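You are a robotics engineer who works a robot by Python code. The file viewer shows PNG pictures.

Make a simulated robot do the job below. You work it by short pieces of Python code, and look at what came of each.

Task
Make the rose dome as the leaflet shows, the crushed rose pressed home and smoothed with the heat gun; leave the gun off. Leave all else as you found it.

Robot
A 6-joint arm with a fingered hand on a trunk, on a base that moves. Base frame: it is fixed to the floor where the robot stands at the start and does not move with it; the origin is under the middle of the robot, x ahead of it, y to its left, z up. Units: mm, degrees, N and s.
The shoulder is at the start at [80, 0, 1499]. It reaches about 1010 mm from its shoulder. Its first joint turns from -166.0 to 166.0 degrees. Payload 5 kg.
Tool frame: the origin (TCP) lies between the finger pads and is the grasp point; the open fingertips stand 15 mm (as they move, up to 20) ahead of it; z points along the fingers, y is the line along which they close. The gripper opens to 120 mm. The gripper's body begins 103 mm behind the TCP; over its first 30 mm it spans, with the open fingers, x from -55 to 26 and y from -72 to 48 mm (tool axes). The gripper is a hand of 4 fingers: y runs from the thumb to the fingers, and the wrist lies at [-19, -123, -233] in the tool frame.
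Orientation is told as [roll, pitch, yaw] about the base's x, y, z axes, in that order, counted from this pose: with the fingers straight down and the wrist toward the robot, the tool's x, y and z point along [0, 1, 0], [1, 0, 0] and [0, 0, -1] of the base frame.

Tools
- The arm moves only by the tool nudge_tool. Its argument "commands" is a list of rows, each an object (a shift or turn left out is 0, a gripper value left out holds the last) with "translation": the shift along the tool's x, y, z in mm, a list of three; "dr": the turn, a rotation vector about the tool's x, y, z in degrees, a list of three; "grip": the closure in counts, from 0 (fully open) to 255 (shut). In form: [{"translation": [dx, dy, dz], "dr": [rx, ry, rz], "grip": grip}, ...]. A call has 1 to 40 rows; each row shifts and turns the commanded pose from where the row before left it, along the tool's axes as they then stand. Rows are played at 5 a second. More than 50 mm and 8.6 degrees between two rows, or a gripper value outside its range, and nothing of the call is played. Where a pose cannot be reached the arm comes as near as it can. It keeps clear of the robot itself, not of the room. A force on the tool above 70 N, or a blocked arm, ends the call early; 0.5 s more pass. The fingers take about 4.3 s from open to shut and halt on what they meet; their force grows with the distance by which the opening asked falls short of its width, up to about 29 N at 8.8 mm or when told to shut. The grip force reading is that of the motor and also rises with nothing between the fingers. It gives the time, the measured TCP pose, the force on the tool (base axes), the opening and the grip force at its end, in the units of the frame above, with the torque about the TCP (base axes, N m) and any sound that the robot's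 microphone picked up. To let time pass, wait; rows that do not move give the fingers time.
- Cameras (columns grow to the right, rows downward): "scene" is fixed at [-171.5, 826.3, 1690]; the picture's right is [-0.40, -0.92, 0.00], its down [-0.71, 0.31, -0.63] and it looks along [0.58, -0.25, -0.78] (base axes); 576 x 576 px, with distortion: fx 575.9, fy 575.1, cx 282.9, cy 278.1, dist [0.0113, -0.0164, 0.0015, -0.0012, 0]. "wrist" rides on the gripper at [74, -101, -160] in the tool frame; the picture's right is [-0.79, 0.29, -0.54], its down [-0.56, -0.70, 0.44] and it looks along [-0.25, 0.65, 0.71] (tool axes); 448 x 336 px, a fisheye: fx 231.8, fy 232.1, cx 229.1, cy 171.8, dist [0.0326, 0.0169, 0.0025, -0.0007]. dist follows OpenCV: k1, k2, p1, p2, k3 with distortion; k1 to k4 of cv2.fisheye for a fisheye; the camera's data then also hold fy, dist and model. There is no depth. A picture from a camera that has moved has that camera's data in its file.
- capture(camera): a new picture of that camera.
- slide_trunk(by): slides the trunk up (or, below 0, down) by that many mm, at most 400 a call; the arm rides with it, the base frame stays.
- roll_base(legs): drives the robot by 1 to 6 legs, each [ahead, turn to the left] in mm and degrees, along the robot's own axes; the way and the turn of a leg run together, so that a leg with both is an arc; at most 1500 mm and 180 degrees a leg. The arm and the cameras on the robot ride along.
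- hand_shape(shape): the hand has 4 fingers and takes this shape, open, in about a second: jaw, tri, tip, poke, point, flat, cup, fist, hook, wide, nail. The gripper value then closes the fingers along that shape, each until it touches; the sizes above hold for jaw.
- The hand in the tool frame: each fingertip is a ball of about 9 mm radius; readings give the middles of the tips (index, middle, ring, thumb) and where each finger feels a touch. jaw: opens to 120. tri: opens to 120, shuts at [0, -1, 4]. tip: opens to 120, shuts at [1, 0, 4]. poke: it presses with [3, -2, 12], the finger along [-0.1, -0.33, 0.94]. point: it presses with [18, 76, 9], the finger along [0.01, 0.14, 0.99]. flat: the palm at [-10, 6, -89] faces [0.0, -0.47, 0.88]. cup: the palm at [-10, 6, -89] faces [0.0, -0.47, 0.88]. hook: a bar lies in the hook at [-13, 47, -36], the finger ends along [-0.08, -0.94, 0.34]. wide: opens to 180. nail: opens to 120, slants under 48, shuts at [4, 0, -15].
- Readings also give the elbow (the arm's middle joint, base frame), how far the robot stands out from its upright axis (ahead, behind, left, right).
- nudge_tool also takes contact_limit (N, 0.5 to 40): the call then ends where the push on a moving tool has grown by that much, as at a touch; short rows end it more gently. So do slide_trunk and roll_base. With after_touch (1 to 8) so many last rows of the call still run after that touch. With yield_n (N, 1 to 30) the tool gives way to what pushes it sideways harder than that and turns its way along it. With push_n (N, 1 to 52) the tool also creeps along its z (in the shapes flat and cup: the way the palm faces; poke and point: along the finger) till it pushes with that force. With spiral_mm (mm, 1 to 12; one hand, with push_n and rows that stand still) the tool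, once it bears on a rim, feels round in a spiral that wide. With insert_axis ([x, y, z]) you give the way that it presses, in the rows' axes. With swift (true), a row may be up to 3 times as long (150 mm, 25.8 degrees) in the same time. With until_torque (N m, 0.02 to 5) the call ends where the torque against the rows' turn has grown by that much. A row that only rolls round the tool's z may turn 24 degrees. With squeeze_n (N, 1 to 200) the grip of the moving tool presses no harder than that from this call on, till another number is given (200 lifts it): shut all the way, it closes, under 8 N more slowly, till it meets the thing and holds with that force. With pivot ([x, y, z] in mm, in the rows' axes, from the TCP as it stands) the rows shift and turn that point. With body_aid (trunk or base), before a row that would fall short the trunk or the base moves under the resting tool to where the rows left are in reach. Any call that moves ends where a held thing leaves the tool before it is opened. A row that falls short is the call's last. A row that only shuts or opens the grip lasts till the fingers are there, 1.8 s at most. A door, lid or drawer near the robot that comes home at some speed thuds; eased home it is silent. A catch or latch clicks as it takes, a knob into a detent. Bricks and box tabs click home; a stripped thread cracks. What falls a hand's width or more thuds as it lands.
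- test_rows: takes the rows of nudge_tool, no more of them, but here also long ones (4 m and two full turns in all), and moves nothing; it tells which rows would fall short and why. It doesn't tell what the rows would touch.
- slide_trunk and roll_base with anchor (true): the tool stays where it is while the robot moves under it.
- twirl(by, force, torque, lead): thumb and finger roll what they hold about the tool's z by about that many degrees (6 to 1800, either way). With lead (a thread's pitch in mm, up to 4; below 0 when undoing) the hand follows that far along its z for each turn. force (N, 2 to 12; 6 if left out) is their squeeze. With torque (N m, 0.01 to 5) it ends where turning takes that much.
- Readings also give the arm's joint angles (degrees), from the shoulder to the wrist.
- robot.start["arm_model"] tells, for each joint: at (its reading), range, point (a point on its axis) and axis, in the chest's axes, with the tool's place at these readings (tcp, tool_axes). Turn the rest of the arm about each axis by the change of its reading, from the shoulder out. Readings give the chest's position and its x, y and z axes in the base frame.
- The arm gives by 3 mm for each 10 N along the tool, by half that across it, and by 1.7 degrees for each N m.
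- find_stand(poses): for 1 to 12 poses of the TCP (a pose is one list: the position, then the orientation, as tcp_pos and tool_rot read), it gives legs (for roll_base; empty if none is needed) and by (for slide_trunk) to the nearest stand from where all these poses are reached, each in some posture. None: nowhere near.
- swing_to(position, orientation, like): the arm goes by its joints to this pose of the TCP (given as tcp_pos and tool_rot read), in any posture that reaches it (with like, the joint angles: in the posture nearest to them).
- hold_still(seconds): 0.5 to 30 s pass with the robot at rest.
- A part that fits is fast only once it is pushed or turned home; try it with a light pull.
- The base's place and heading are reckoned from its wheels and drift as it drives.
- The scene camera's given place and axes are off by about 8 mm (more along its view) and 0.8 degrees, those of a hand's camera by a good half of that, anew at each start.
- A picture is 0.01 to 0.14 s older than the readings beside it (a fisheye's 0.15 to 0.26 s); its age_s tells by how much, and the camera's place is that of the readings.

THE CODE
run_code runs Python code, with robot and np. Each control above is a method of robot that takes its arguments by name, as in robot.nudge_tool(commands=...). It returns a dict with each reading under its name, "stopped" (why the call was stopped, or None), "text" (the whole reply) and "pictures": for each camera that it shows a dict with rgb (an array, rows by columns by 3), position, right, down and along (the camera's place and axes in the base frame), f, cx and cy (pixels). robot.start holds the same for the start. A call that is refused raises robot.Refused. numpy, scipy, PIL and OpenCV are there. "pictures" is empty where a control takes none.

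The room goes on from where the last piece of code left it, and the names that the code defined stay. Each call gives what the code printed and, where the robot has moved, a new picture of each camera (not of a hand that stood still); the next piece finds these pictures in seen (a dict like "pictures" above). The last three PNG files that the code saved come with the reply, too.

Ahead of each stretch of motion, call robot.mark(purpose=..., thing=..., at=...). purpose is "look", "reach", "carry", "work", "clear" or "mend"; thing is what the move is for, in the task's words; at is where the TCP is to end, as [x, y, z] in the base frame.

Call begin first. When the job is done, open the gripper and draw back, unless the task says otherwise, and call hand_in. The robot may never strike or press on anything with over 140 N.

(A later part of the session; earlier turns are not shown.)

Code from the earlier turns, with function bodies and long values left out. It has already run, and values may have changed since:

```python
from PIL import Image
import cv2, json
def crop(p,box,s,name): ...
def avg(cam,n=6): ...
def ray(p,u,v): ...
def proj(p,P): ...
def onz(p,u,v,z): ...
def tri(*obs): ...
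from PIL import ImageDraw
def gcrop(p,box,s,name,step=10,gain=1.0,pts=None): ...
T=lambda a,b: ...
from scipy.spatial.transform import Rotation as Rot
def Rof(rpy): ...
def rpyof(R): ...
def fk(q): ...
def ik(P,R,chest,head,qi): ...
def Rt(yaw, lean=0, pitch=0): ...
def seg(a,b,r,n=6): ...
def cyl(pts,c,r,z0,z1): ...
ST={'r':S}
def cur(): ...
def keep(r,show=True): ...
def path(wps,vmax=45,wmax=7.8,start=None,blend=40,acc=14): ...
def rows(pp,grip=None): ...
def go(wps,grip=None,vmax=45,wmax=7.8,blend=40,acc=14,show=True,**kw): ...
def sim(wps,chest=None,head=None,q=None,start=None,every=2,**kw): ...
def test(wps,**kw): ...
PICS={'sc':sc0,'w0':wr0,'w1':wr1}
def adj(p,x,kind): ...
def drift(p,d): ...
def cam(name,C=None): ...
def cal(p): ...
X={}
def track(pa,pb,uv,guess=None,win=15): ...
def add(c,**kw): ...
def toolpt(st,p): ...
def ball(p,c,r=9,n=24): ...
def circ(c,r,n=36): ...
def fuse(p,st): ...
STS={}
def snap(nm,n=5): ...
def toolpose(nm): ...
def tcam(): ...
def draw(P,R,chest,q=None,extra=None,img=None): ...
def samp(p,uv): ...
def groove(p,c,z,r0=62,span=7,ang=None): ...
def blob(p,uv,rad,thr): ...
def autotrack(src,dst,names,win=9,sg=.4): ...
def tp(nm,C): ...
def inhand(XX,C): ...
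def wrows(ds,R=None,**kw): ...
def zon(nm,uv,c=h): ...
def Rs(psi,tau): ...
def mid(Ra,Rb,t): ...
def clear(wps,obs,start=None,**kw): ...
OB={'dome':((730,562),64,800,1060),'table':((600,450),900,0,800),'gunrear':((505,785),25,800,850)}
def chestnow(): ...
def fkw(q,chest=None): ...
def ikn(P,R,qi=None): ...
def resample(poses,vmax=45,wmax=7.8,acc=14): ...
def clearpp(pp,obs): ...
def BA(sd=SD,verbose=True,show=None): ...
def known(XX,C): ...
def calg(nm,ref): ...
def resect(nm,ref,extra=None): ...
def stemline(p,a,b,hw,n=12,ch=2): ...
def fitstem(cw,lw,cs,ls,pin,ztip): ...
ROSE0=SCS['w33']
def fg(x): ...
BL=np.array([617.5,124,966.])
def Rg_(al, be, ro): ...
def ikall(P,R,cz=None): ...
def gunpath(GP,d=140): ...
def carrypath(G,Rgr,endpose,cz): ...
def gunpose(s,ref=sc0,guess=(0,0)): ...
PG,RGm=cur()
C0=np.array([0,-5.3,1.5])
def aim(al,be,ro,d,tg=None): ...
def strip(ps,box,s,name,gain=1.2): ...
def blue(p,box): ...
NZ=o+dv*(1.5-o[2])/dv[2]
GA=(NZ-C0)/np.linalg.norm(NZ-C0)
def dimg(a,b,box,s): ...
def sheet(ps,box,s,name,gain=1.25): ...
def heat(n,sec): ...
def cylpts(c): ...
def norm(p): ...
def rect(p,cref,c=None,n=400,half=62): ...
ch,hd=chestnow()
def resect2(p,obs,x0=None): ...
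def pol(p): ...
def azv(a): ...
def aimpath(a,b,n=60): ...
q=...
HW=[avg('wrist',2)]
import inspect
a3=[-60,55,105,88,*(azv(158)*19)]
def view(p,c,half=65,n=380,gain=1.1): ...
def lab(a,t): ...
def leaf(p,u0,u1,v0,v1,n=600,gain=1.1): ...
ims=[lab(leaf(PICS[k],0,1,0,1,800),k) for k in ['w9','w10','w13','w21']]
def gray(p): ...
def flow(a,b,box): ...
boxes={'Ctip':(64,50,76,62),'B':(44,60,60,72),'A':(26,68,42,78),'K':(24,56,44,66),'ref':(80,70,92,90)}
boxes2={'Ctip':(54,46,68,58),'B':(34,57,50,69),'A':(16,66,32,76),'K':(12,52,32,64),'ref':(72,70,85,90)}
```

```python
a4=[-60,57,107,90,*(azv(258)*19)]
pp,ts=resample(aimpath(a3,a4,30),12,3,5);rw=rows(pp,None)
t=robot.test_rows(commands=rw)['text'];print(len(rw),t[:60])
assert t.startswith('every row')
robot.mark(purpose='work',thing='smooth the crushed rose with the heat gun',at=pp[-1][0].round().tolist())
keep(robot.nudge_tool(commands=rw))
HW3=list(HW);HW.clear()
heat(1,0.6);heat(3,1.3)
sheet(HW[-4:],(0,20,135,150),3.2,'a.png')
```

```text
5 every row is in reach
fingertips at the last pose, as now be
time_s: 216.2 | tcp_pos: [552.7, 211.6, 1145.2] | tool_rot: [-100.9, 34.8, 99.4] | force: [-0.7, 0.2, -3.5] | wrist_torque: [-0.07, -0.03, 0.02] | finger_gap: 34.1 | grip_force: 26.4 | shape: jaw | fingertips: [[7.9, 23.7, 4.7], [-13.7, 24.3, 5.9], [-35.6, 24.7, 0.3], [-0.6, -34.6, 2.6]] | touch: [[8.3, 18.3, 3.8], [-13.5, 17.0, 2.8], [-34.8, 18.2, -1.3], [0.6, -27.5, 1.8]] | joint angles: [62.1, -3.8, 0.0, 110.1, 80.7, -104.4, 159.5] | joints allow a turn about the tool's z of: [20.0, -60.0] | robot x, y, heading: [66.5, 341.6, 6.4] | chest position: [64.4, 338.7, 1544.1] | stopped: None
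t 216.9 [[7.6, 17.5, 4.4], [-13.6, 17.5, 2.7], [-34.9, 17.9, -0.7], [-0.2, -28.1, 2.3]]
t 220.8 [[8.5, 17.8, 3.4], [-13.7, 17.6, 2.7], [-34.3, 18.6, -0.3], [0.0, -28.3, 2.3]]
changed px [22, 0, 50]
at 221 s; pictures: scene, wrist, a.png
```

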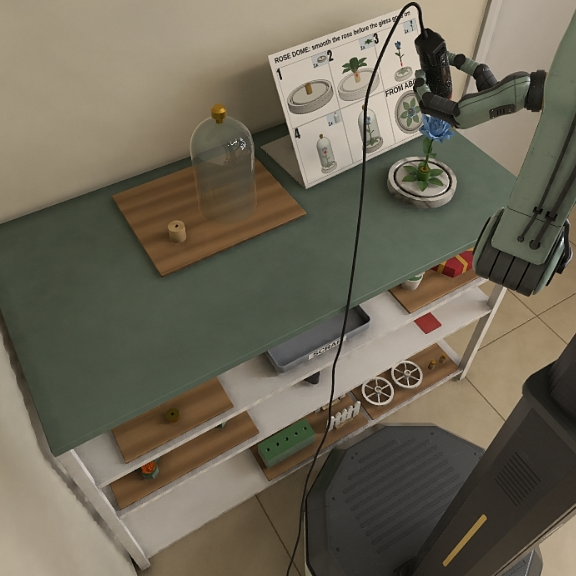

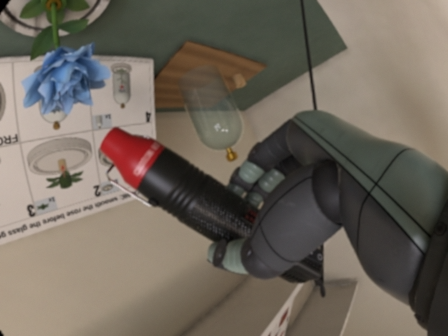

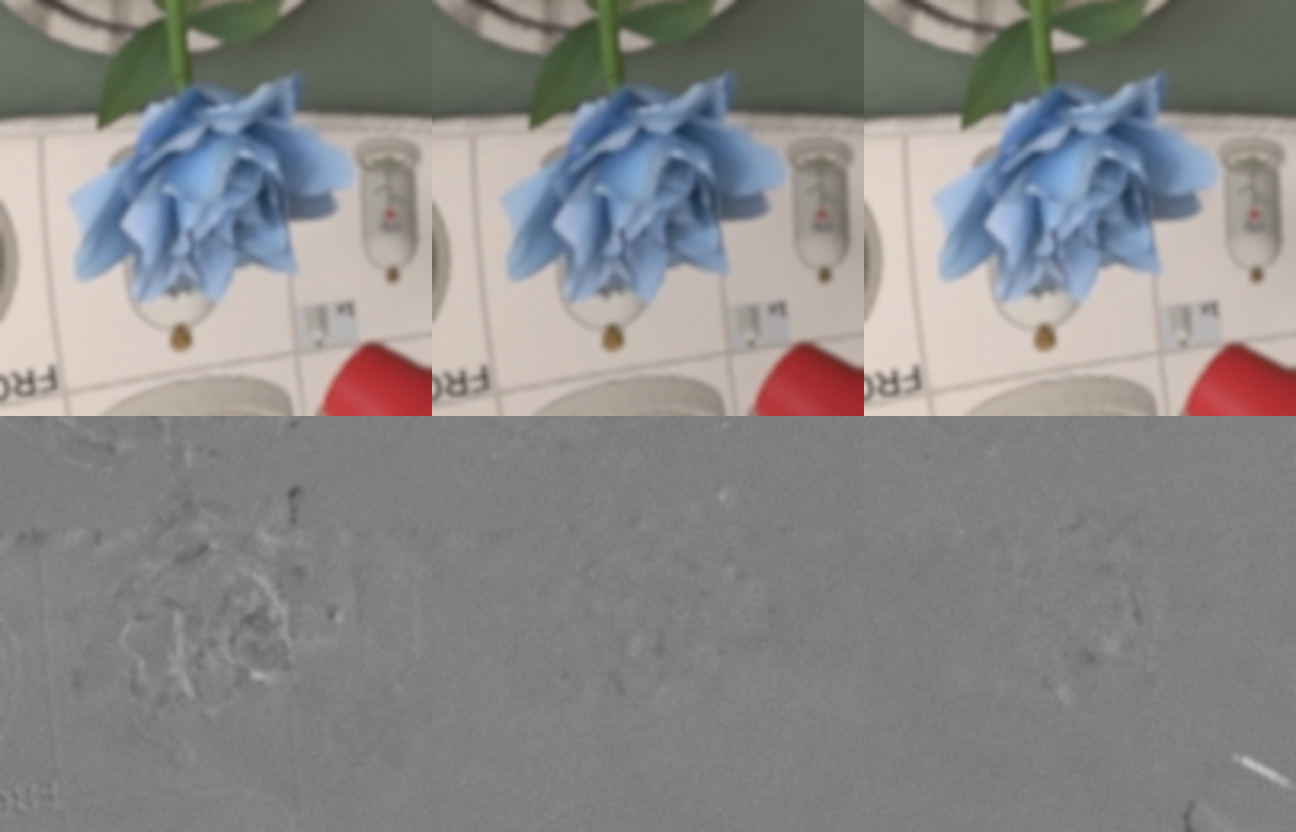

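```python
a5=[-66,48,96,90,*(azv(25)*19)]
pp,ts=resample(aimpath(a4,a5,30),16,4,6);rw=rows(pp,None)
t=robot.test_rows(commands=rw)['text'];print(len(rw),t[:60]);clearpp(pp,OB)
assert t.startswith('every row')
robot.mark(purpose='work',thing='smooth the crushed rose with the heat gun',at=pp[-1][0].round().tolist())
keep(robot.nudge_tool(commands=rw))
HW4=list(HW);HW.clear()
heat(1,0.8);heat(3,1.3)
sheet(HW[-4:],(0,20,135,150),3.2,'a.png')
```

```text
6 every row is in reach
fingertips at the last pose, as now be
{'dome': 253, 'table': 261, 'gunrear': 514, 'base': 238, 'rose': 135, 'leaflet': 282}
time_s: 222.5 | tcp_pos: [573.9, 267.2, 1124.0] | tool_rot: [-95.4, 45.2, 105.7] | force: [-0.7, -0.8, -3.2] | wrist_torque: [-0.03, -0.02, 0.03] | finger_gap: 34.1 | grip_force: 26.5 | shape: jaw | fingertips: [[7.9, 23.7, 4.7], [-13.7, 24.3, 5.9], [-36.0, 25.0, 1.8], [-0.6, -34.6, 2.6]] | touch: [[8.5, 18.1, 4.2], [-13.8, 17.9, 2.7], [-35.2, 19.1, 0.3], [0.7, -27.2, 2.6]] | joint angles: [51.8, -7.0, 0.0, 115.7, 69.7, -98.6, 155.8] | joints allow a turn about the tool's z of: [20.0, -40.0] | robot x, y, heading: [66.5, 341.6, 6.4] | chest position: [64.3, 339.0, 1544.1] | stopped: None
t 223.3 [[7.8, 17.3, 4.4], [-14.8, 18.7, 3.1], [-35.8, 18.6, -0.1], [0.4, -27.7, 1.6]]
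t 227.2 [[8.3, 18.3, 3.7], [-14.3, 17.6, 2.4], [-34.9, 17.9, -0.5], [0.2, -28.2, 2.1]]
changed px [96, 2, 0]
at 227 s; pictures: scene, wrist, a.png
```

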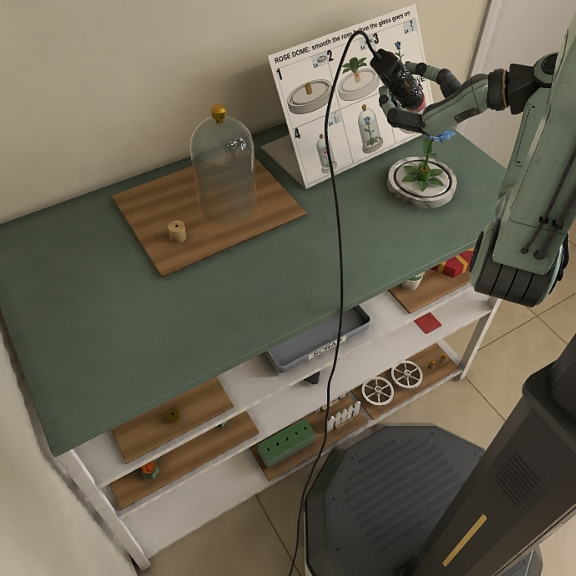

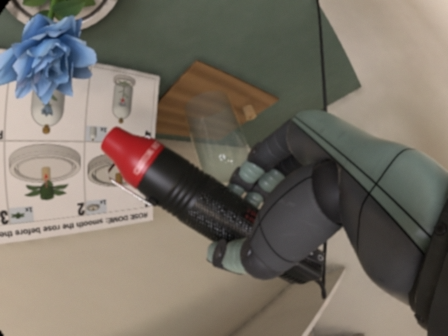

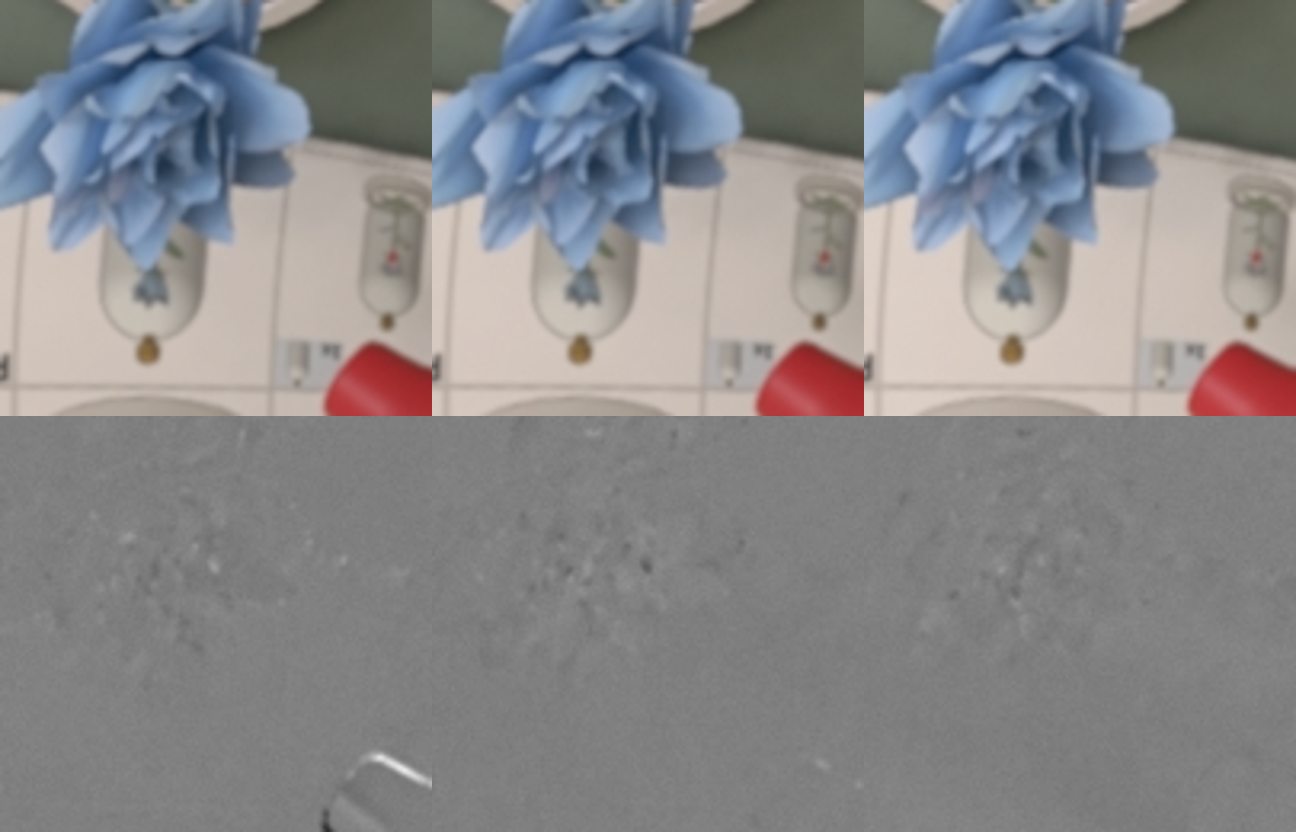

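```python
a6=[-70,28,73,100,0,0,0]
print(STS['w42']['tcp_pos'],STS['w42']['tool_rot'],aim(*a6[:4])[0],rpyof(aim(*a6[:4])[1]))
ps=aimpath(a5,a6,40)
P0,R0_=cur();Pe,Re=np.array(STS['w42']['tcp_pos']),Rof(STS['w42']['tool_rot'])
def warp(ps,P0,R0_,Pe,Re):
    d0=P0-ps[0][0];d1=Pe-ps[-1][0];r0=Rot.from_matrix(ps[0][1].T@R0_).as_rotvec();r1=Rot.from_matrix(ps[-1][1].T@Re).as_rotvec()
    return [(p+d0*(1-t)+d1*t,r@Rot.from_rotvec(r0*(1-t)+r1*t).as_matrix()) for (p,r),t in zip(ps,np.linspace(0,1,len(ps)))]
pp,ts=resample(warp(ps,P0,R0_,Pe,Re),22,5,8);rw=rows(pp,None)
t=robot.test_rows(commands=rw)['text'];print(len(rw),t[:60]);clearpp(pp,OB)
assert t.startswith('every row')
robot.mark(purpose='work',thing='smooth the crushed rose with the heat gun',at=pp[-1][0].round().tolist())
keep(robot.nudge_tool(commands=rw))
HW5=list(HW);HW.clear()
heat(1,0.8)
w,s=snap('w61')
ims=[lab(view(PICS[k],BL,65,560,1.0),k) for k in ['w42','w85','w61']]
Image.fromarray(np.hstack(ims)).save('a.png')
```

```text
[545.3, 314.0, 1068.4] [-57.8, 60.7, 146.9] [ 545.55150743  312.96886151 1068.27880661] [-58.16994309  60.69404271 146.59501421]
8 every row is in reach
fingertips at the last pose, as now be
{'dome': 245, 'table': 215, 'gunrear': 470, 'base': 210, 'rose': 141, 'leaflet': 282}
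time_s: 229.0 | tcp_pos: [545.5, 313.8, 1067.5] | tool_rot: [-58.0, 60.9, 146.9] | force: [0.1, -0.1, -3.0] | wrist_torque: [-0.07, -0.02, 0.02] | finger_gap: 34.4 | grip_force: 25.9 | shape: jaw | fingertips: [[7.9, 23.7, 4.7], [-13.7, 24.3, 5.9], [-34.9, 25.2, 0.5], [0.4, -33.9, 3.8]] | touch: [[7.7, 18.4, 4.1], [-14.7, 18.1, 3.5], [-35.2, 17.4, -1.0], [-0.1, -28.2, 1.1]] | joint angles: [39.0, -10.4, 0.0, 124.9, 43.9, -103.0, 149.4] | joints allow a turn about the tool's z of: [30.0, -20.0] | robot x, y, heading: [66.5, 341.6, 6.4] | chest position: [64.2, 338.9, 1544.1] | stopped: None
t 230.0 [[8.2, 17.4, 4.1], [-13.6, 18.3, 2.5], [-35.2, 18.1, -1.2], [0.4, -27.8, 1.5]]
at 230 s; pictures: scene, wrist, a.png
```

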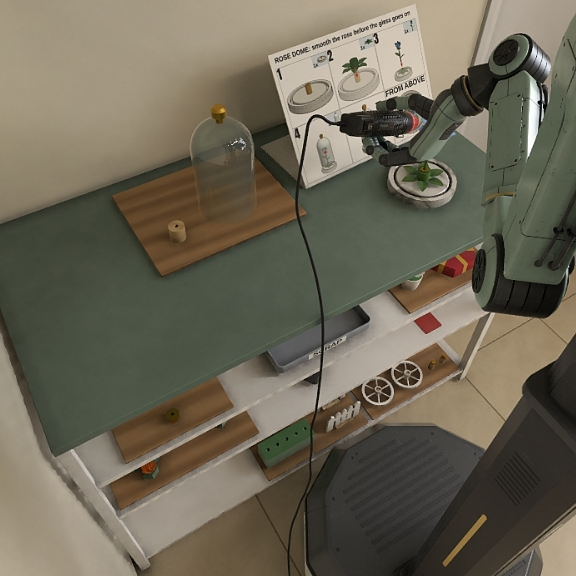

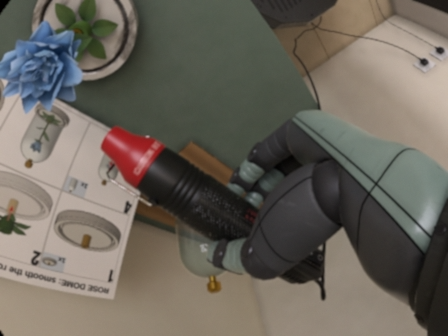

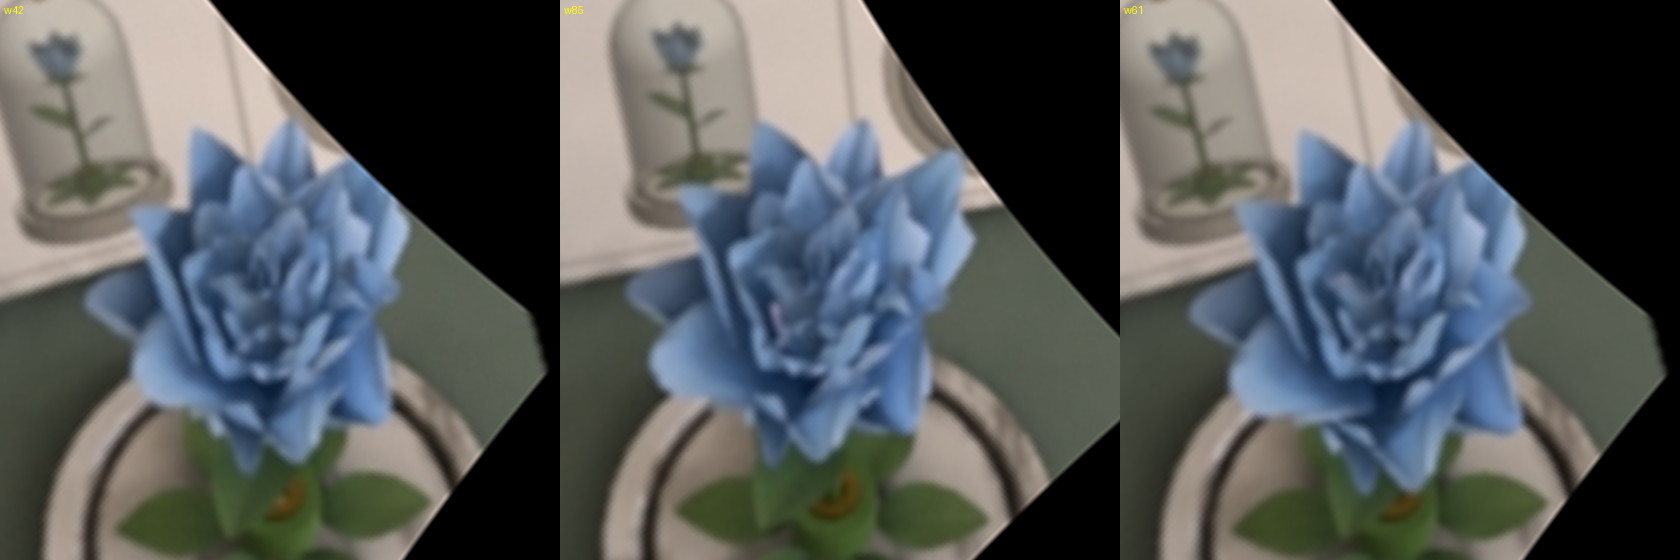

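```python
A_=view(PICS['w42'],BL,65,780,1.0);B_=view(PICS['w61'],BL,65,780,1.0)
ga=cv2.cvtColor(A_,cv2.COLOR_RGB2GRAY);gb=cv2.cvtColor(B_,cv2.COLOR_RGB2GRAY)
gb2=np.clip(gb*(ga.mean()/gb.mean()),0,255).astype(np.uint8)
dis=cv2.DISOpticalFlow_create(cv2.DISOPTICAL_FLOW_PRESET_MEDIUM);fl=dis.calc(ga,gb2,None)
c0=fl[370:430,340:400].reshape(-1,2).mean(0);print(c0/6)
im=Image.fromarray(A_);d=ImageDraw.Draw(im)
for y in range(150,720,18):
    for x in range(100,620,18):
        if A_[y,x,2]>A_[y,x,0]+15:
            f=(fl[y,x]-c0);d.line([x,y,x+f[0]*1.5,y+f[1]*1.5],fill='red');d.point([x,y],fill='yellow')
ov=np.dstack([ga,gb2,gb2])
Image.fromarray(np.hstack([np.array(im),ov])).save('a.png')
```

```text
[-1.1881442 -0.2617162]
at 230 s; pictures: a.png
```

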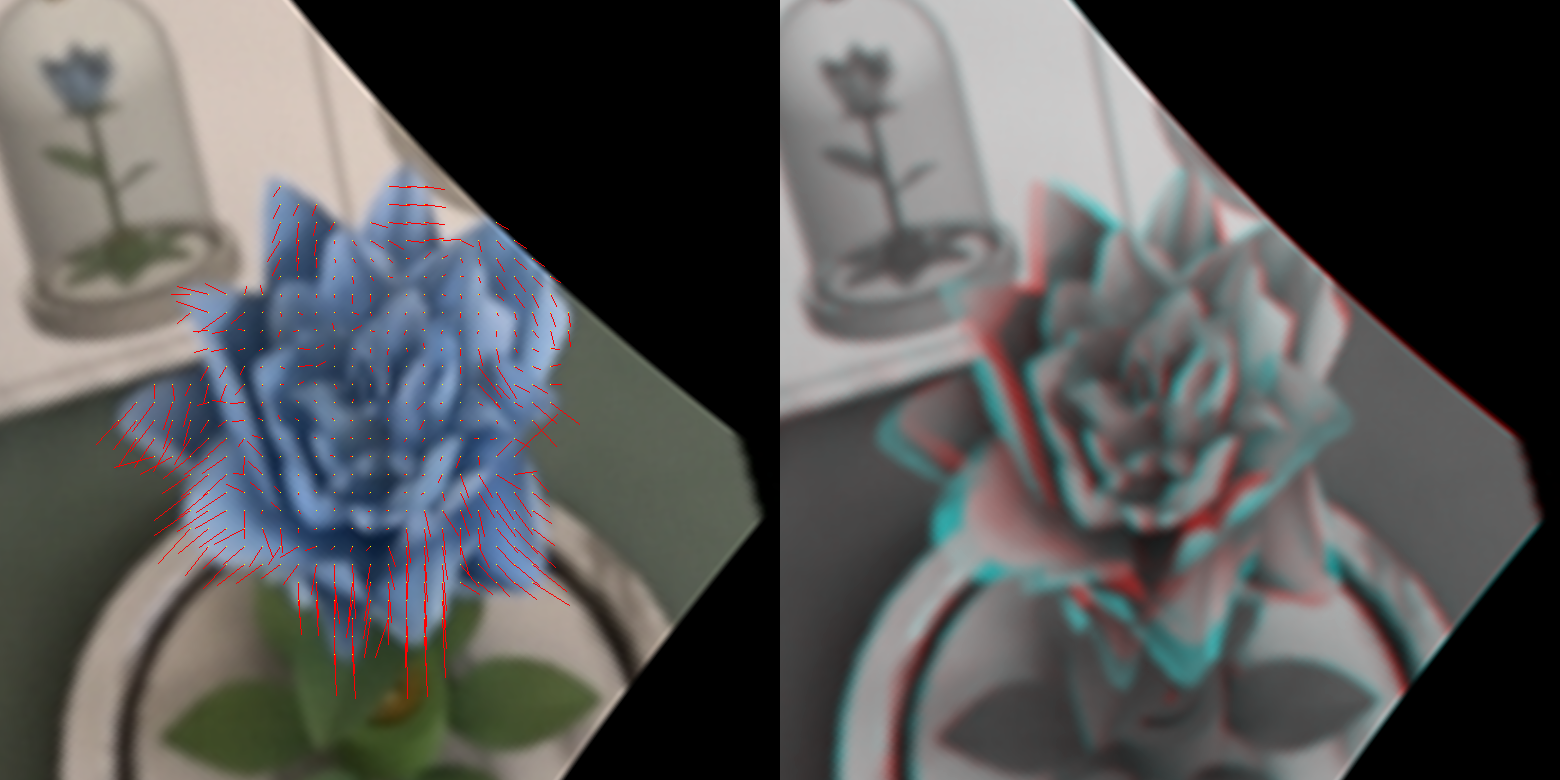

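```python
print(STS['w38']['tcp_pos'],STS['w38']['tool_rot'],STS['w38'].get('finger_gap'),STS['w39']['tcp_pos'],PG,rpyof(RGm),STS['w38']['text'])
box=(90,110,345,310)
ims=[np.array(Image.fromarray((255*(PICS[k]['rgb']/255.)**(1/1.5)).astype(np.uint8)).crop(box).resize((765,600),Image.BICUBIC)) for k in ['w38','w39','w42','w61']]
Image.fromarray(np.vstack([np.hstack(ims[:2]),np.hstack(ims[2:])])).save('a.png')
def redc(p):
    a=p['rgb'].astype(float);m=(a[...,0]>1.9*a[...,1])&(a[...,0]>70);m[:, 175:]=0;m[:115]=0;m[200:]=0;m[:,:90]=0
    m=cv2.morphologyEx(m.astype(np.uint8),cv2.MORPH_CLOSE,np.ones((7,7)));ys,xs=np.nonzero(m);return xs.mean().round(2),ys.mean().round(2),len(xs)
for k in ['w38','w39','w42','w60','w61']: print(k,redc(PICS[k]))
print(OB)
```

```text
[497.0, 871.9, 822.9] [0.1, 0.1, 5.9] 34.7 [497.5, 871.1, 873.5] [497.  871.9 822.9] [0.1 0.1 5.9] time_s: 142.1
tcp_pos: [497.0, 871.9, 822.9]
tool_rot: [0.1, 0.1, 5.9]
force: [0.4, -0.7, -0.5]
mean force: [0.15, -0.15, -0.09]
wrist_torque: [0.03, -0.01, 0.0]
finger_gap: 34.7
grip_force: 26.2
shape: jaw
fingertips: [[7.1, 23.9, 4.6], [-14.6, 24.2, 5.1], [-36.4, 23.2, -0.2], [1.1, -35.3, 2.9]]
touch: [[7.2, 18.7, 3.7], [-13.9, 17.1, 2.2], [-34.8, 18.0, -1.5], [1.2, -27.7, 1.4]]
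joint angles: [-58.1, 30.6, 0.0, 38.3, -39.0, -54.6, 77.9]
elbow: [247.0, 566.4, 1214.4]
joints allow a turn about the tool's z of: [10.0, -90.0]
trunk travel left (down, up): [-824.0, 16.0]
robot x, y, heading: [66.5, 341.6, 6.4]
stands out: [560.0, 296.0, 572.0, 338.0]
chest position: [67.4, 337.9, 1545.5]
chest axes: [[0.9935, 0.1137, -0.0001], [-0.1137, 0.9935, -0.0002], [0.0001, 0.0002, 1.0]]
w38 (np.float64(132.39), np.float64(149.74), 2032)
w39 (np.float64(132.97), np.float64(149.16), 2013)
w42 (np.float64(130.74), np.float64(150.94), 2024)
w60 (np.float64(130.08), np.float64(152.77), 1919)
w61 (np.float64(130.22), np.float64(152.73), 1968)
{'dome': ((730, 562), 64, 800, 1060), 'table': ((600, 450), 900, 0, 800), 'gunrear': ((505, 785), 25, 800, 850), 'base': ((616, 124), 80, 800, 850), 'rose': ((617, 124), 55, 820, 992)}
at 230 s; pictures: a.png
```

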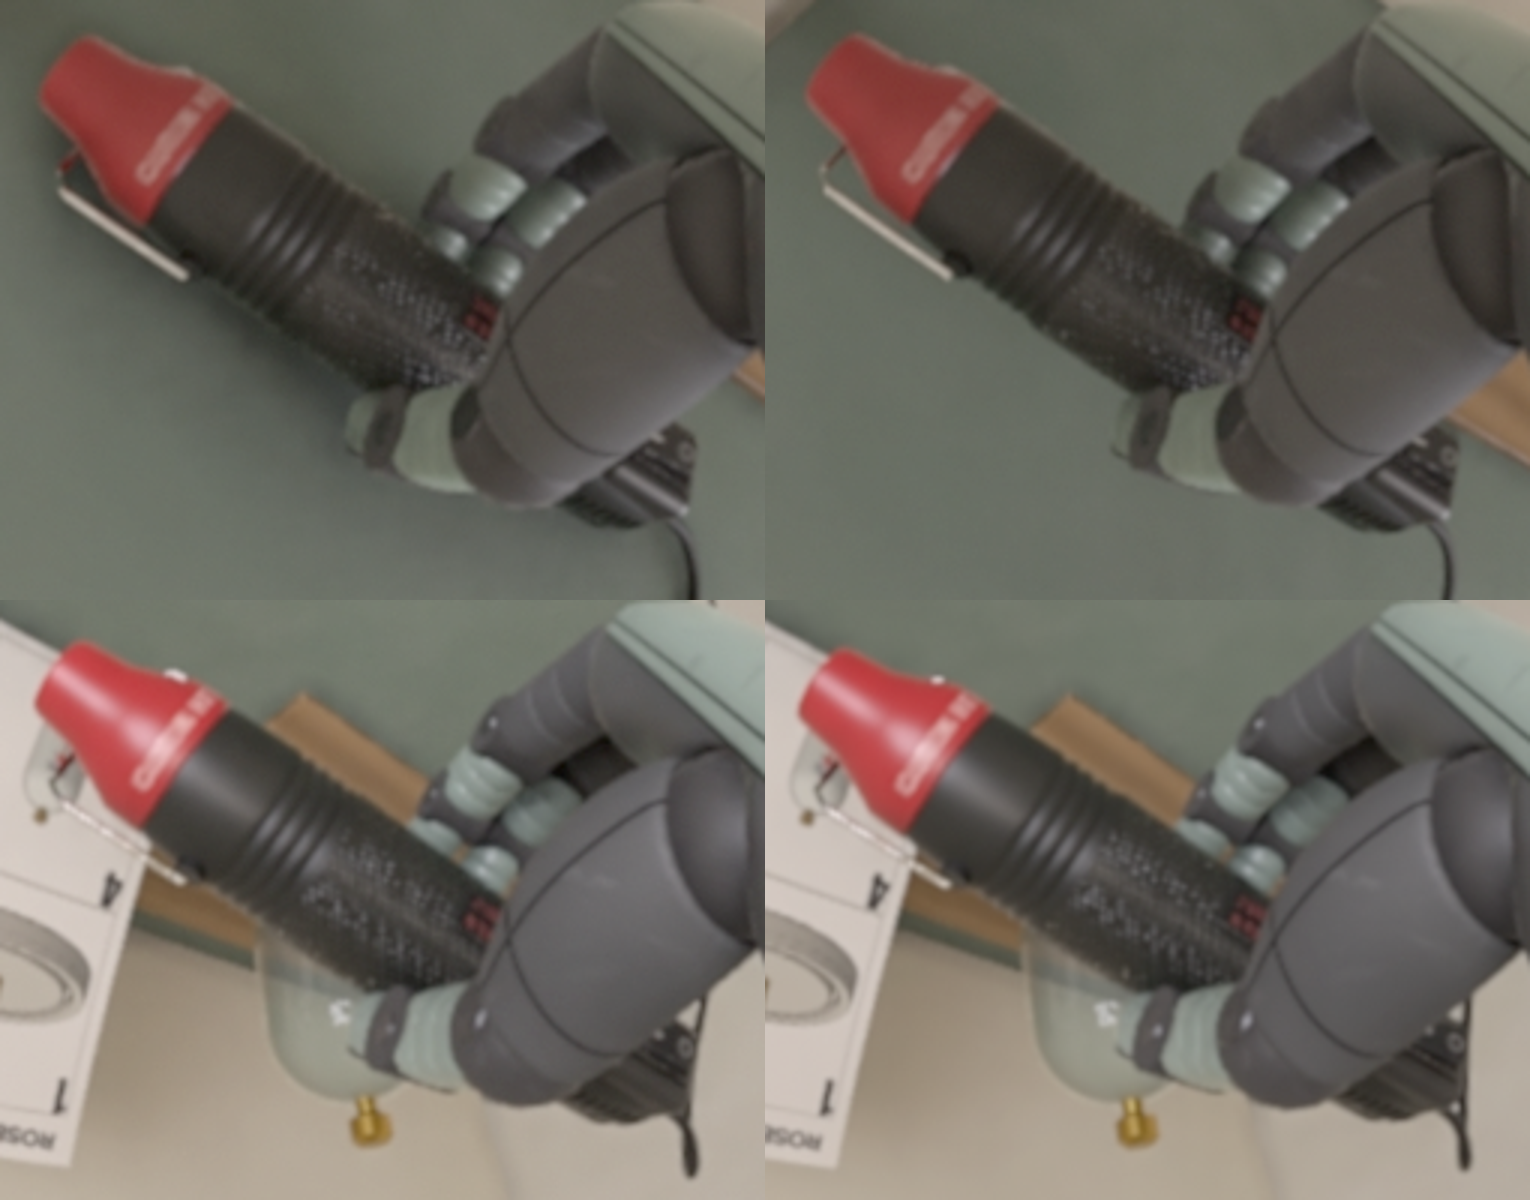

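```python
GD=np.array([499.9,859.3,822.9]);RD=Rt(12,0,0)
ch=chestnow()
a0=[-70,30,75,135,0,0,0]
endp=aim(*a0[:4])
back=carrypath(GD,RD,endp,ch)[::-1]
back=[b for b in back if b[0][2]>=GD[2]+14.9]
ps=warp(aimpath(a0,a6,20)[::-1],*cur(),*back[0])+back[1:]
pp,ts=resample(ps,40,7,10);rw=rows(pp,None)
print(len(rw));clearpp(pp,OB)
q=ST['r']['joint angles']
for P,R in pp[::2]+[pp[-1]]:
    q,e,_=ik(P,R,ch,hd,q);print(P.round(),'noz',(P+R@NZ).round(),'dir',(R@GA).round(2),'rear',(P+R@(C0-GA*125)).round(),q.round(),round(e,1))
print(robot.test_rows(commands=rw)['text'])
```

```text
Traceback (most recent call last):
  File "code111", line 5, in <module>
    back=carrypath(GD,RD,endp,ch)[::-1]
         ~~~~~~~~~^^^^^^^^^^^^^^^
  File "code71", line 3, in carrypath
    qa=ik(G+[0,0,80],Rgr,cz,hd,[-58,23,0,65,-32,-70,62])[0];qe=ik(*endpose,cz,hd,[35,-12,0,130,46,-105,158])[0]
       ~~^^^^^^^^^^^^^^^^^^^^^^^^^^^^^^^^^^^^^^^^^^^^^^^
  File "code6", line 6, in ik
    Pc=Rc.T@(np.array(P,float)-chest); Rr=Rc.T@R
             ~~~~~~~~~~~~~~~~~^~~~~~
ValueError: setting an array element with a sequence. The requested array has an inhomogeneous shape after 1 dimensions. The detected shape was (2,) + inhomogeneous part.
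at 230 s; pictures: none, as the robot has not moved
```

```python
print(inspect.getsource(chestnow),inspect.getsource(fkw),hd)
ch=np.array(ST['r']['chest position'])
back=carrypath(GD,RD,endp,ch)[::-1]
back=[b for b in back if b[0][2]>=GD[2]+14.9]
ps=warp(aimpath(a0,a6,20)[::-1],*cur(),*back[0])+back[1:]
pp,ts=resample(ps,40,7,10);rw=rows(pp,None)
print(len(rw));clearpp(pp,OB)
q=ST['r']['joint angles']
for P,R in pp[::2]+[pp[-1]]:
    q,e,_=ik(P,R,ch,hd,q);print(P.round(),'noz',(P+R@NZ).round(),'dir',(R@GA).round(2),'rear',(P+R@(C0-GA*125)).round(),q.round(),round(e,1))
print(robot.test_rows(commands=rw)['text'])
```

```text
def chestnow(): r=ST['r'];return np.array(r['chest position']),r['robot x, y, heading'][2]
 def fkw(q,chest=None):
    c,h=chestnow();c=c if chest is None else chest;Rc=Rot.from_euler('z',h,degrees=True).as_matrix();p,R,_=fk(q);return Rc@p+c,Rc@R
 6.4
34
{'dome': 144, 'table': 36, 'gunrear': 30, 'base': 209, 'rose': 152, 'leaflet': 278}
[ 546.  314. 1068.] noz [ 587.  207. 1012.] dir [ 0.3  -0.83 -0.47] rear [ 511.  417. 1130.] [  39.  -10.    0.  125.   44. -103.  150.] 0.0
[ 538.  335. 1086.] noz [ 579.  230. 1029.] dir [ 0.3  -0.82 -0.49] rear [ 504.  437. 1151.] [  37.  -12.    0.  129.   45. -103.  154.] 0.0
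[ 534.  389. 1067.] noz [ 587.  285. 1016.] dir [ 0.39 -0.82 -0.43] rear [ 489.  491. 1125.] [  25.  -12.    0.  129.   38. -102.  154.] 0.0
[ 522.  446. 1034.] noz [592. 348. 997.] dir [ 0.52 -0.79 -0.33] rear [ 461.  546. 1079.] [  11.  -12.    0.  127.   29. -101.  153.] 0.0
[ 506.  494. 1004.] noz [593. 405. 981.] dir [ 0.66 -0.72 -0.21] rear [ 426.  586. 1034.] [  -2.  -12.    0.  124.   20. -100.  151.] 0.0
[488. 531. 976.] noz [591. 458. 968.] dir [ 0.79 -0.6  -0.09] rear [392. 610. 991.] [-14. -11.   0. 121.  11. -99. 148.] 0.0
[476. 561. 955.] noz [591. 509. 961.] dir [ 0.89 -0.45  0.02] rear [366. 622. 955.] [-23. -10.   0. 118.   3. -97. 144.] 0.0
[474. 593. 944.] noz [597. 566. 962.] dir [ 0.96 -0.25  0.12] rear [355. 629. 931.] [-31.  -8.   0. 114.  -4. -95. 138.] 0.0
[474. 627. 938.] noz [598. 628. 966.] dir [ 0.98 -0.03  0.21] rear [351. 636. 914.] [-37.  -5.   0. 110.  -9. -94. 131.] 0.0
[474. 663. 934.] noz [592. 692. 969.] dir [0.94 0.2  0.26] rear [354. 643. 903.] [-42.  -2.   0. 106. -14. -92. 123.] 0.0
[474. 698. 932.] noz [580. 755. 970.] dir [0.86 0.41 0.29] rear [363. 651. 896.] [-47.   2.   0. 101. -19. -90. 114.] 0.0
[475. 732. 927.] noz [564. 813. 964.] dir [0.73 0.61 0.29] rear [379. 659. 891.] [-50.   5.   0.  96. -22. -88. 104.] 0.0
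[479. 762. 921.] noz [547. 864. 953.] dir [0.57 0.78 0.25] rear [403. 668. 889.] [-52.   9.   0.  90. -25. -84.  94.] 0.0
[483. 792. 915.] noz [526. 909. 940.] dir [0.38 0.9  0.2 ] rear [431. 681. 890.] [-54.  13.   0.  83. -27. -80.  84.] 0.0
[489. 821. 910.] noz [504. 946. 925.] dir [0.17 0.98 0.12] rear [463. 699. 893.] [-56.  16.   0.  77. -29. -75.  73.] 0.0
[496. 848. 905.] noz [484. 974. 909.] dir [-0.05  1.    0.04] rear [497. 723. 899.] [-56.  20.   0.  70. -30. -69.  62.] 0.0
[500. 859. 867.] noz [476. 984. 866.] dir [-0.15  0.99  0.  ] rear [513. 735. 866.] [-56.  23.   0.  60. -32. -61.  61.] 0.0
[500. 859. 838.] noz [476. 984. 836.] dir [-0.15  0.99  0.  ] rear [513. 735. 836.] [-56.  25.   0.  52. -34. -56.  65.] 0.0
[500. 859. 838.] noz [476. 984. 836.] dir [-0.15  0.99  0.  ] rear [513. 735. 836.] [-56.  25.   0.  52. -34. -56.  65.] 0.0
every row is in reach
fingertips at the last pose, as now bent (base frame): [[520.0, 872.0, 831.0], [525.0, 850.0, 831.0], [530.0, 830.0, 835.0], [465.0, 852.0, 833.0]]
at 230 s; pictures: scene, wrist
```

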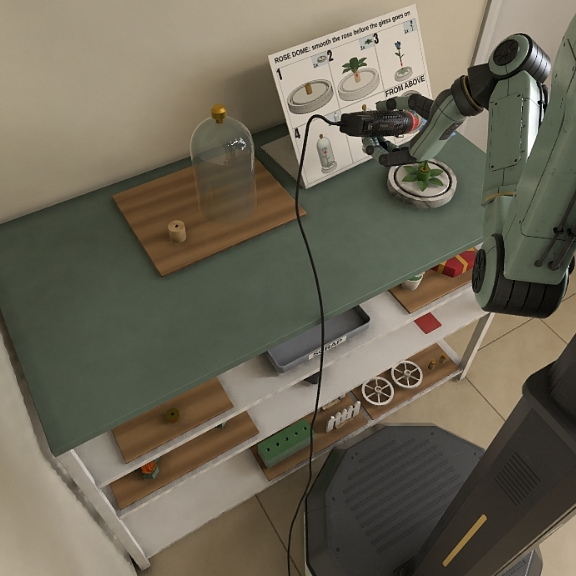

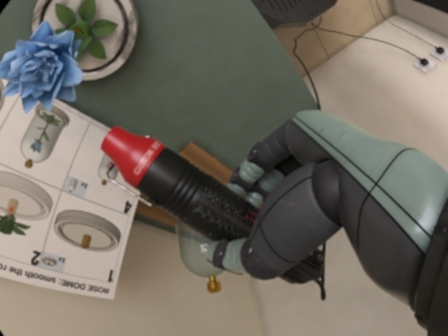

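```python
robot.mark(purpose='carry',thing='heat gun',at=GD.round().tolist())
keep(robot.nudge_tool(commands=rw))
w,s=snap('w62')
ims=[lab(view(p,BL-[0,0,50],130,600,1.1),k) for k,p in [('before',ROSE0),('now',s)]]
Image.fromarray(np.hstack(ims)).save('a.png')
```

```text
time_s: 237.2 | tcp_pos: [498.7, 859.8, 835.7] | tool_rot: [-0.3, 0.0, 11.8] | force: [-0.7, -0.7, -1.8] | wrist_torque: [-0.03, 0.03, -0.04] | finger_gap: 33.5 | grip_force: 26.1 | shape: jaw | fingertips: [[7.4, 23.7, 5.0], [-14.6, 24.0, 4.4], [-35.1, 23.9, -0.3], [1.1, -34.5, 2.7]] | touch: [[7.7, 18.0, 4.5], [-14.2, 16.3, 4.2], [-36.1, 17.8, -1.2], [0.4, -27.7, 2.1]] | joint angles: [-56.7, 24.7, 0.0, 50.8, -34.7, -56.0, 66.2] | joints allow a turn about the tool's z of: [30.0, -100.0] | robot x, y, heading: [66.5, 341.6, 6.4] | chest position: [64.3, 339.4, 1544.1] | stopped: None
at 238 s; pictures: scene, wrist, a.png
```

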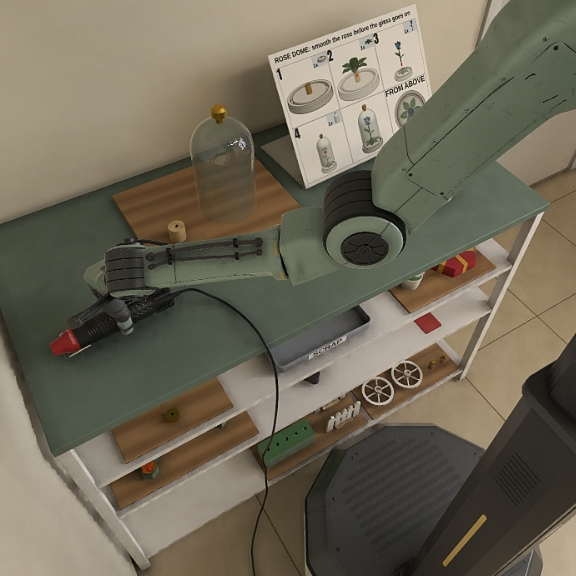

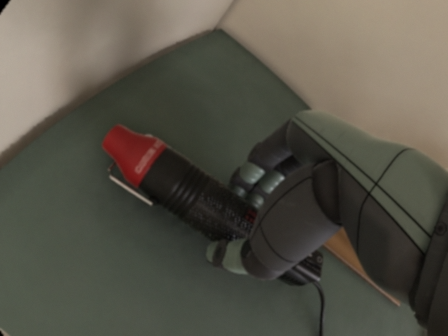

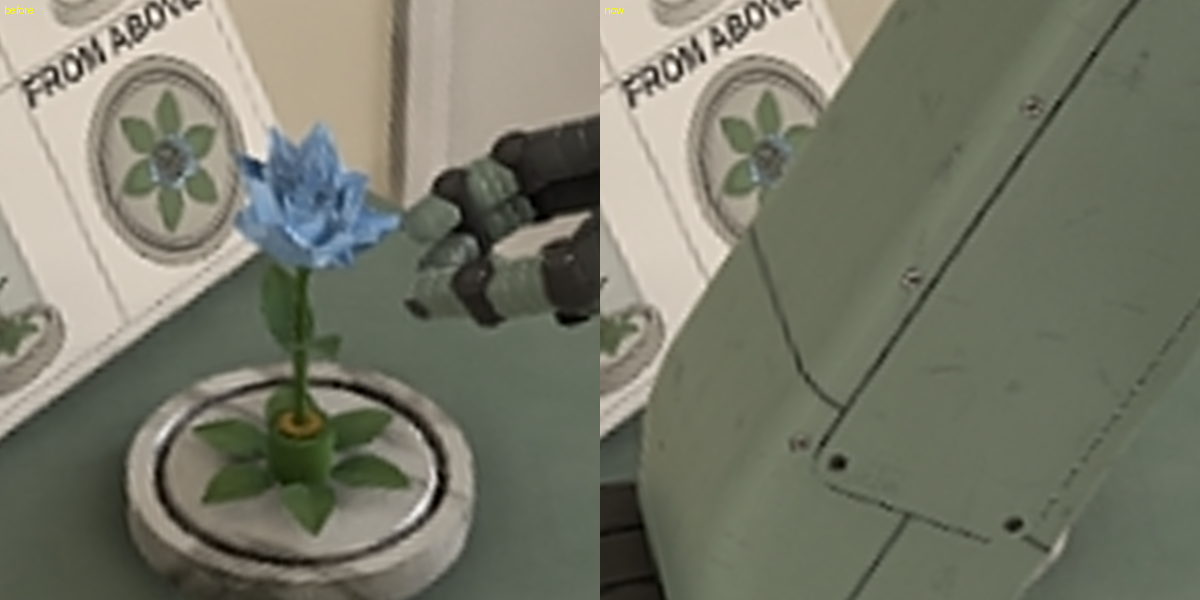

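```python
P,R=cur()
keep(robot.nudge_tool(commands=wrows([[0,0,-4],[0,0,-4],[0,0,-2.5],[0,0,-1.5],[0,0,-1.2],[0,0,-1]],R),contact_limit=4))
w,s=snap('w63')
gcrop(s,(30,260,210,380),6,'a.png',20,1.4)
print(redc(w))
```

```text
time_s: 239.5 | tcp_pos: [497.7, 859.6, 821.8] | tool_rot: [-0.2, -0.1, 11.8] | force: [0.4, 0.9, -0.4] | wrist_torque: [0.02, 0.04, -0.05] | finger_gap: 33.4 | grip_force: 25.9 | shape: jaw | fingertips: [[7.4, 23.7, 5.0], [-13.3, 23.5, 4.9], [-35.1, 23.9, -0.3], [-0.3, -35.2, 2.5]] | touch: [[8.1, 18.4, 3.0], [-13.2, 17.2, 4.8], [-35.6, 18.5, -0.2], [-0.8, -28.0, 2.0]] | joint angles: [-56.7, 26.0, 0.0, 46.3, -36.1, -53.2, 68.6] | joints allow a turn about the tool's z of: [20.0, -90.0] | robot x, y, heading: [66.5, 341.6, 6.4] | chest position: [64.2, 339.2, 1544.1] | stopped: None
(np.float64(131.58), np.float64(152.6), 2102)
at 240 s; pictures: scene, wrist, a.png
```

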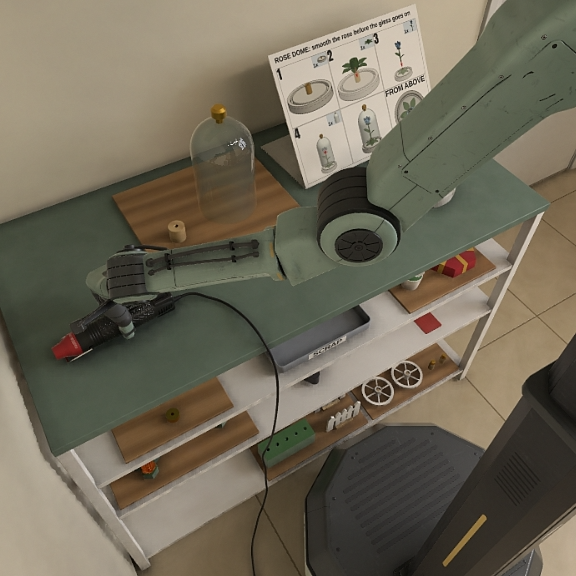

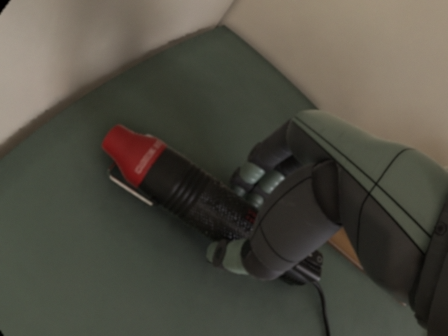

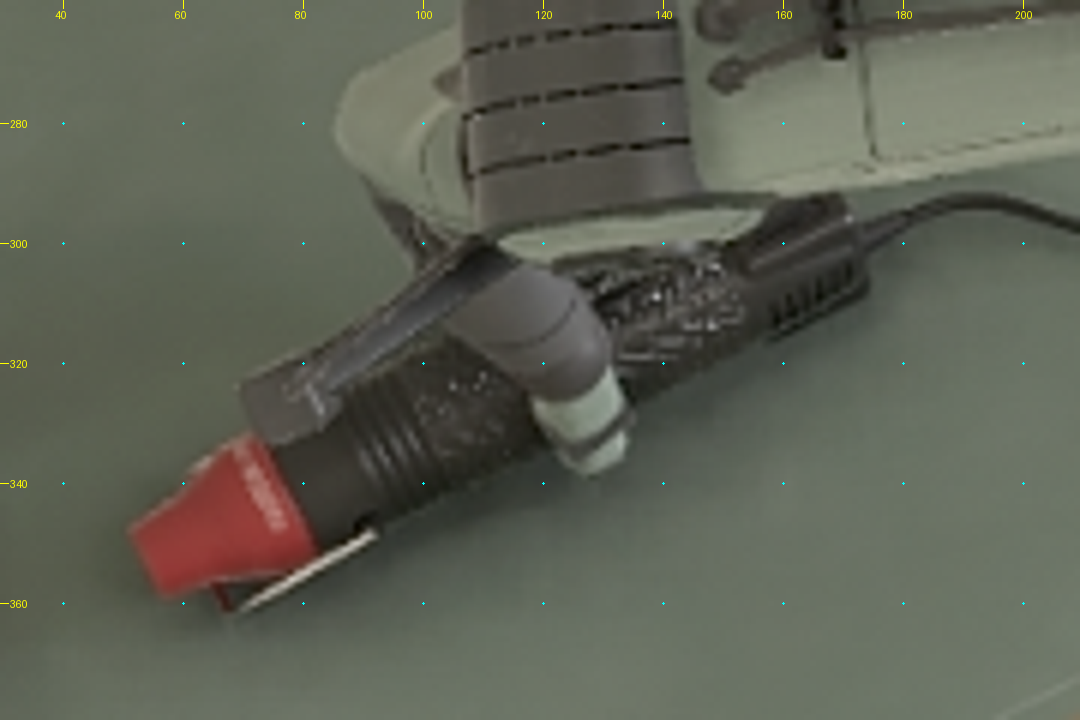

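```python
for k in ('w34','w35','w36'): print(k,STS[k]['tcp_pos'],STS[k]['tool_rot'],STS[k]['fingertips'],STS[k]['finger_gap'])
P,R=cur()
HOV=np.array([510.,766.,895.]);RH=Rt(9,0,0)
robot.mark(purpose='clear',thing='heat gun',at=(P+[0,0,55]).round().tolist())
keep(robot.nudge_tool(commands=[{'grip':120}]))
P,R=cur()
robot.mark(purpose='reach',thing="heat gun's switch",at=[510,766,872])
go([(P+[0,0,58],R),(HOV,RH)],vmax=35,blend=20,acc=12)
w,s=snap('w64')
gcrop(s,(30,260,210,380),6,'a.png',20,1.4)
```

```text
w34 [504.8, 792.2, 935.3] [0.0, 0.1, 9.1] [[3.4, 4.6, 5.7], [-12.3, -3.6, -49.3], [-33.0, -7.0, -62.5], [13.0, -1.0, -44.3]] 0.0
w35 [506.8, 792.8, 875.4] [-0.1, 0.2, 9.1] [[4.0, 0.3, 4.3], [-12.6, -4.3, -55.7], [-32.6, -7.2, -66.3], [8.0, -3.8, -48.3]] 0.0
w36 [505.6, 790.7, 890.8] [0.0, 0.1, 9.1] [[4.0, 0.3, 4.3], [-12.6, -4.3, -55.7], [-32.6, -7.2, -66.3], [7.4, -4.3, -48.6]] 0.0
time_s: 241.2 | tcp_pos: [498.0, 859.7, 821.9] | tool_rot: [-0.2, -0.1, 11.9] | force: [-0.1, 0.3, 0.1] | mean force: [0.25, 0.39, 0.04] | wrist_torque: [-0.01, 0.0, -0.01] | finger_gap: 63.5 | grip_force: 0.1 | shape: jaw | fingertips: [[7.1, 40.6, 3.8], [-14.1, 40.8, 5.3], [-35.8, 40.4, -0.9], [0.4, -42.5, 2.7]] | joint angles: [-56.7, 25.9, 0.0, 46.2, -36.2, -53.1, 68.6] | joints allow a turn about the tool's z of: [20.0, -90.0] | robot x, y, heading: [66.5, 341.6, 6.4] | chest position: [64.1, 339.2, 1544.1] | stopped: None
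time_s: 243.1 | tcp_pos: [511.9, 765.5, 895.8] | tool_rot: [0.2, -0.1, 9.1] | force: [0.5, 0.1, 0.3] | wrist_torque: [0.0, 0.01, 0.0] | finger_gap: 63.5 | grip_force: 0.0 | shape: jaw | fingertips: [[7.1, 40.6, 3.8], [-14.1, 40.8, 5.3], [-35.8, 40.4, -0.9], [-0.3, -41.4, 2.9]] | joint angles: [-50.2, 10.3, 0.0, 82.3, -28.6, -68.2, 52.7] | joints allow a turn about the tool's z of: [80.0, -140.0] | robot x, y, heading: [66.5, 341.6, 6.4] | chest position: [64.0, 338.7, 1544.1] | stopped: None
at 243 s; pictures: scene, wrist, a.png
```

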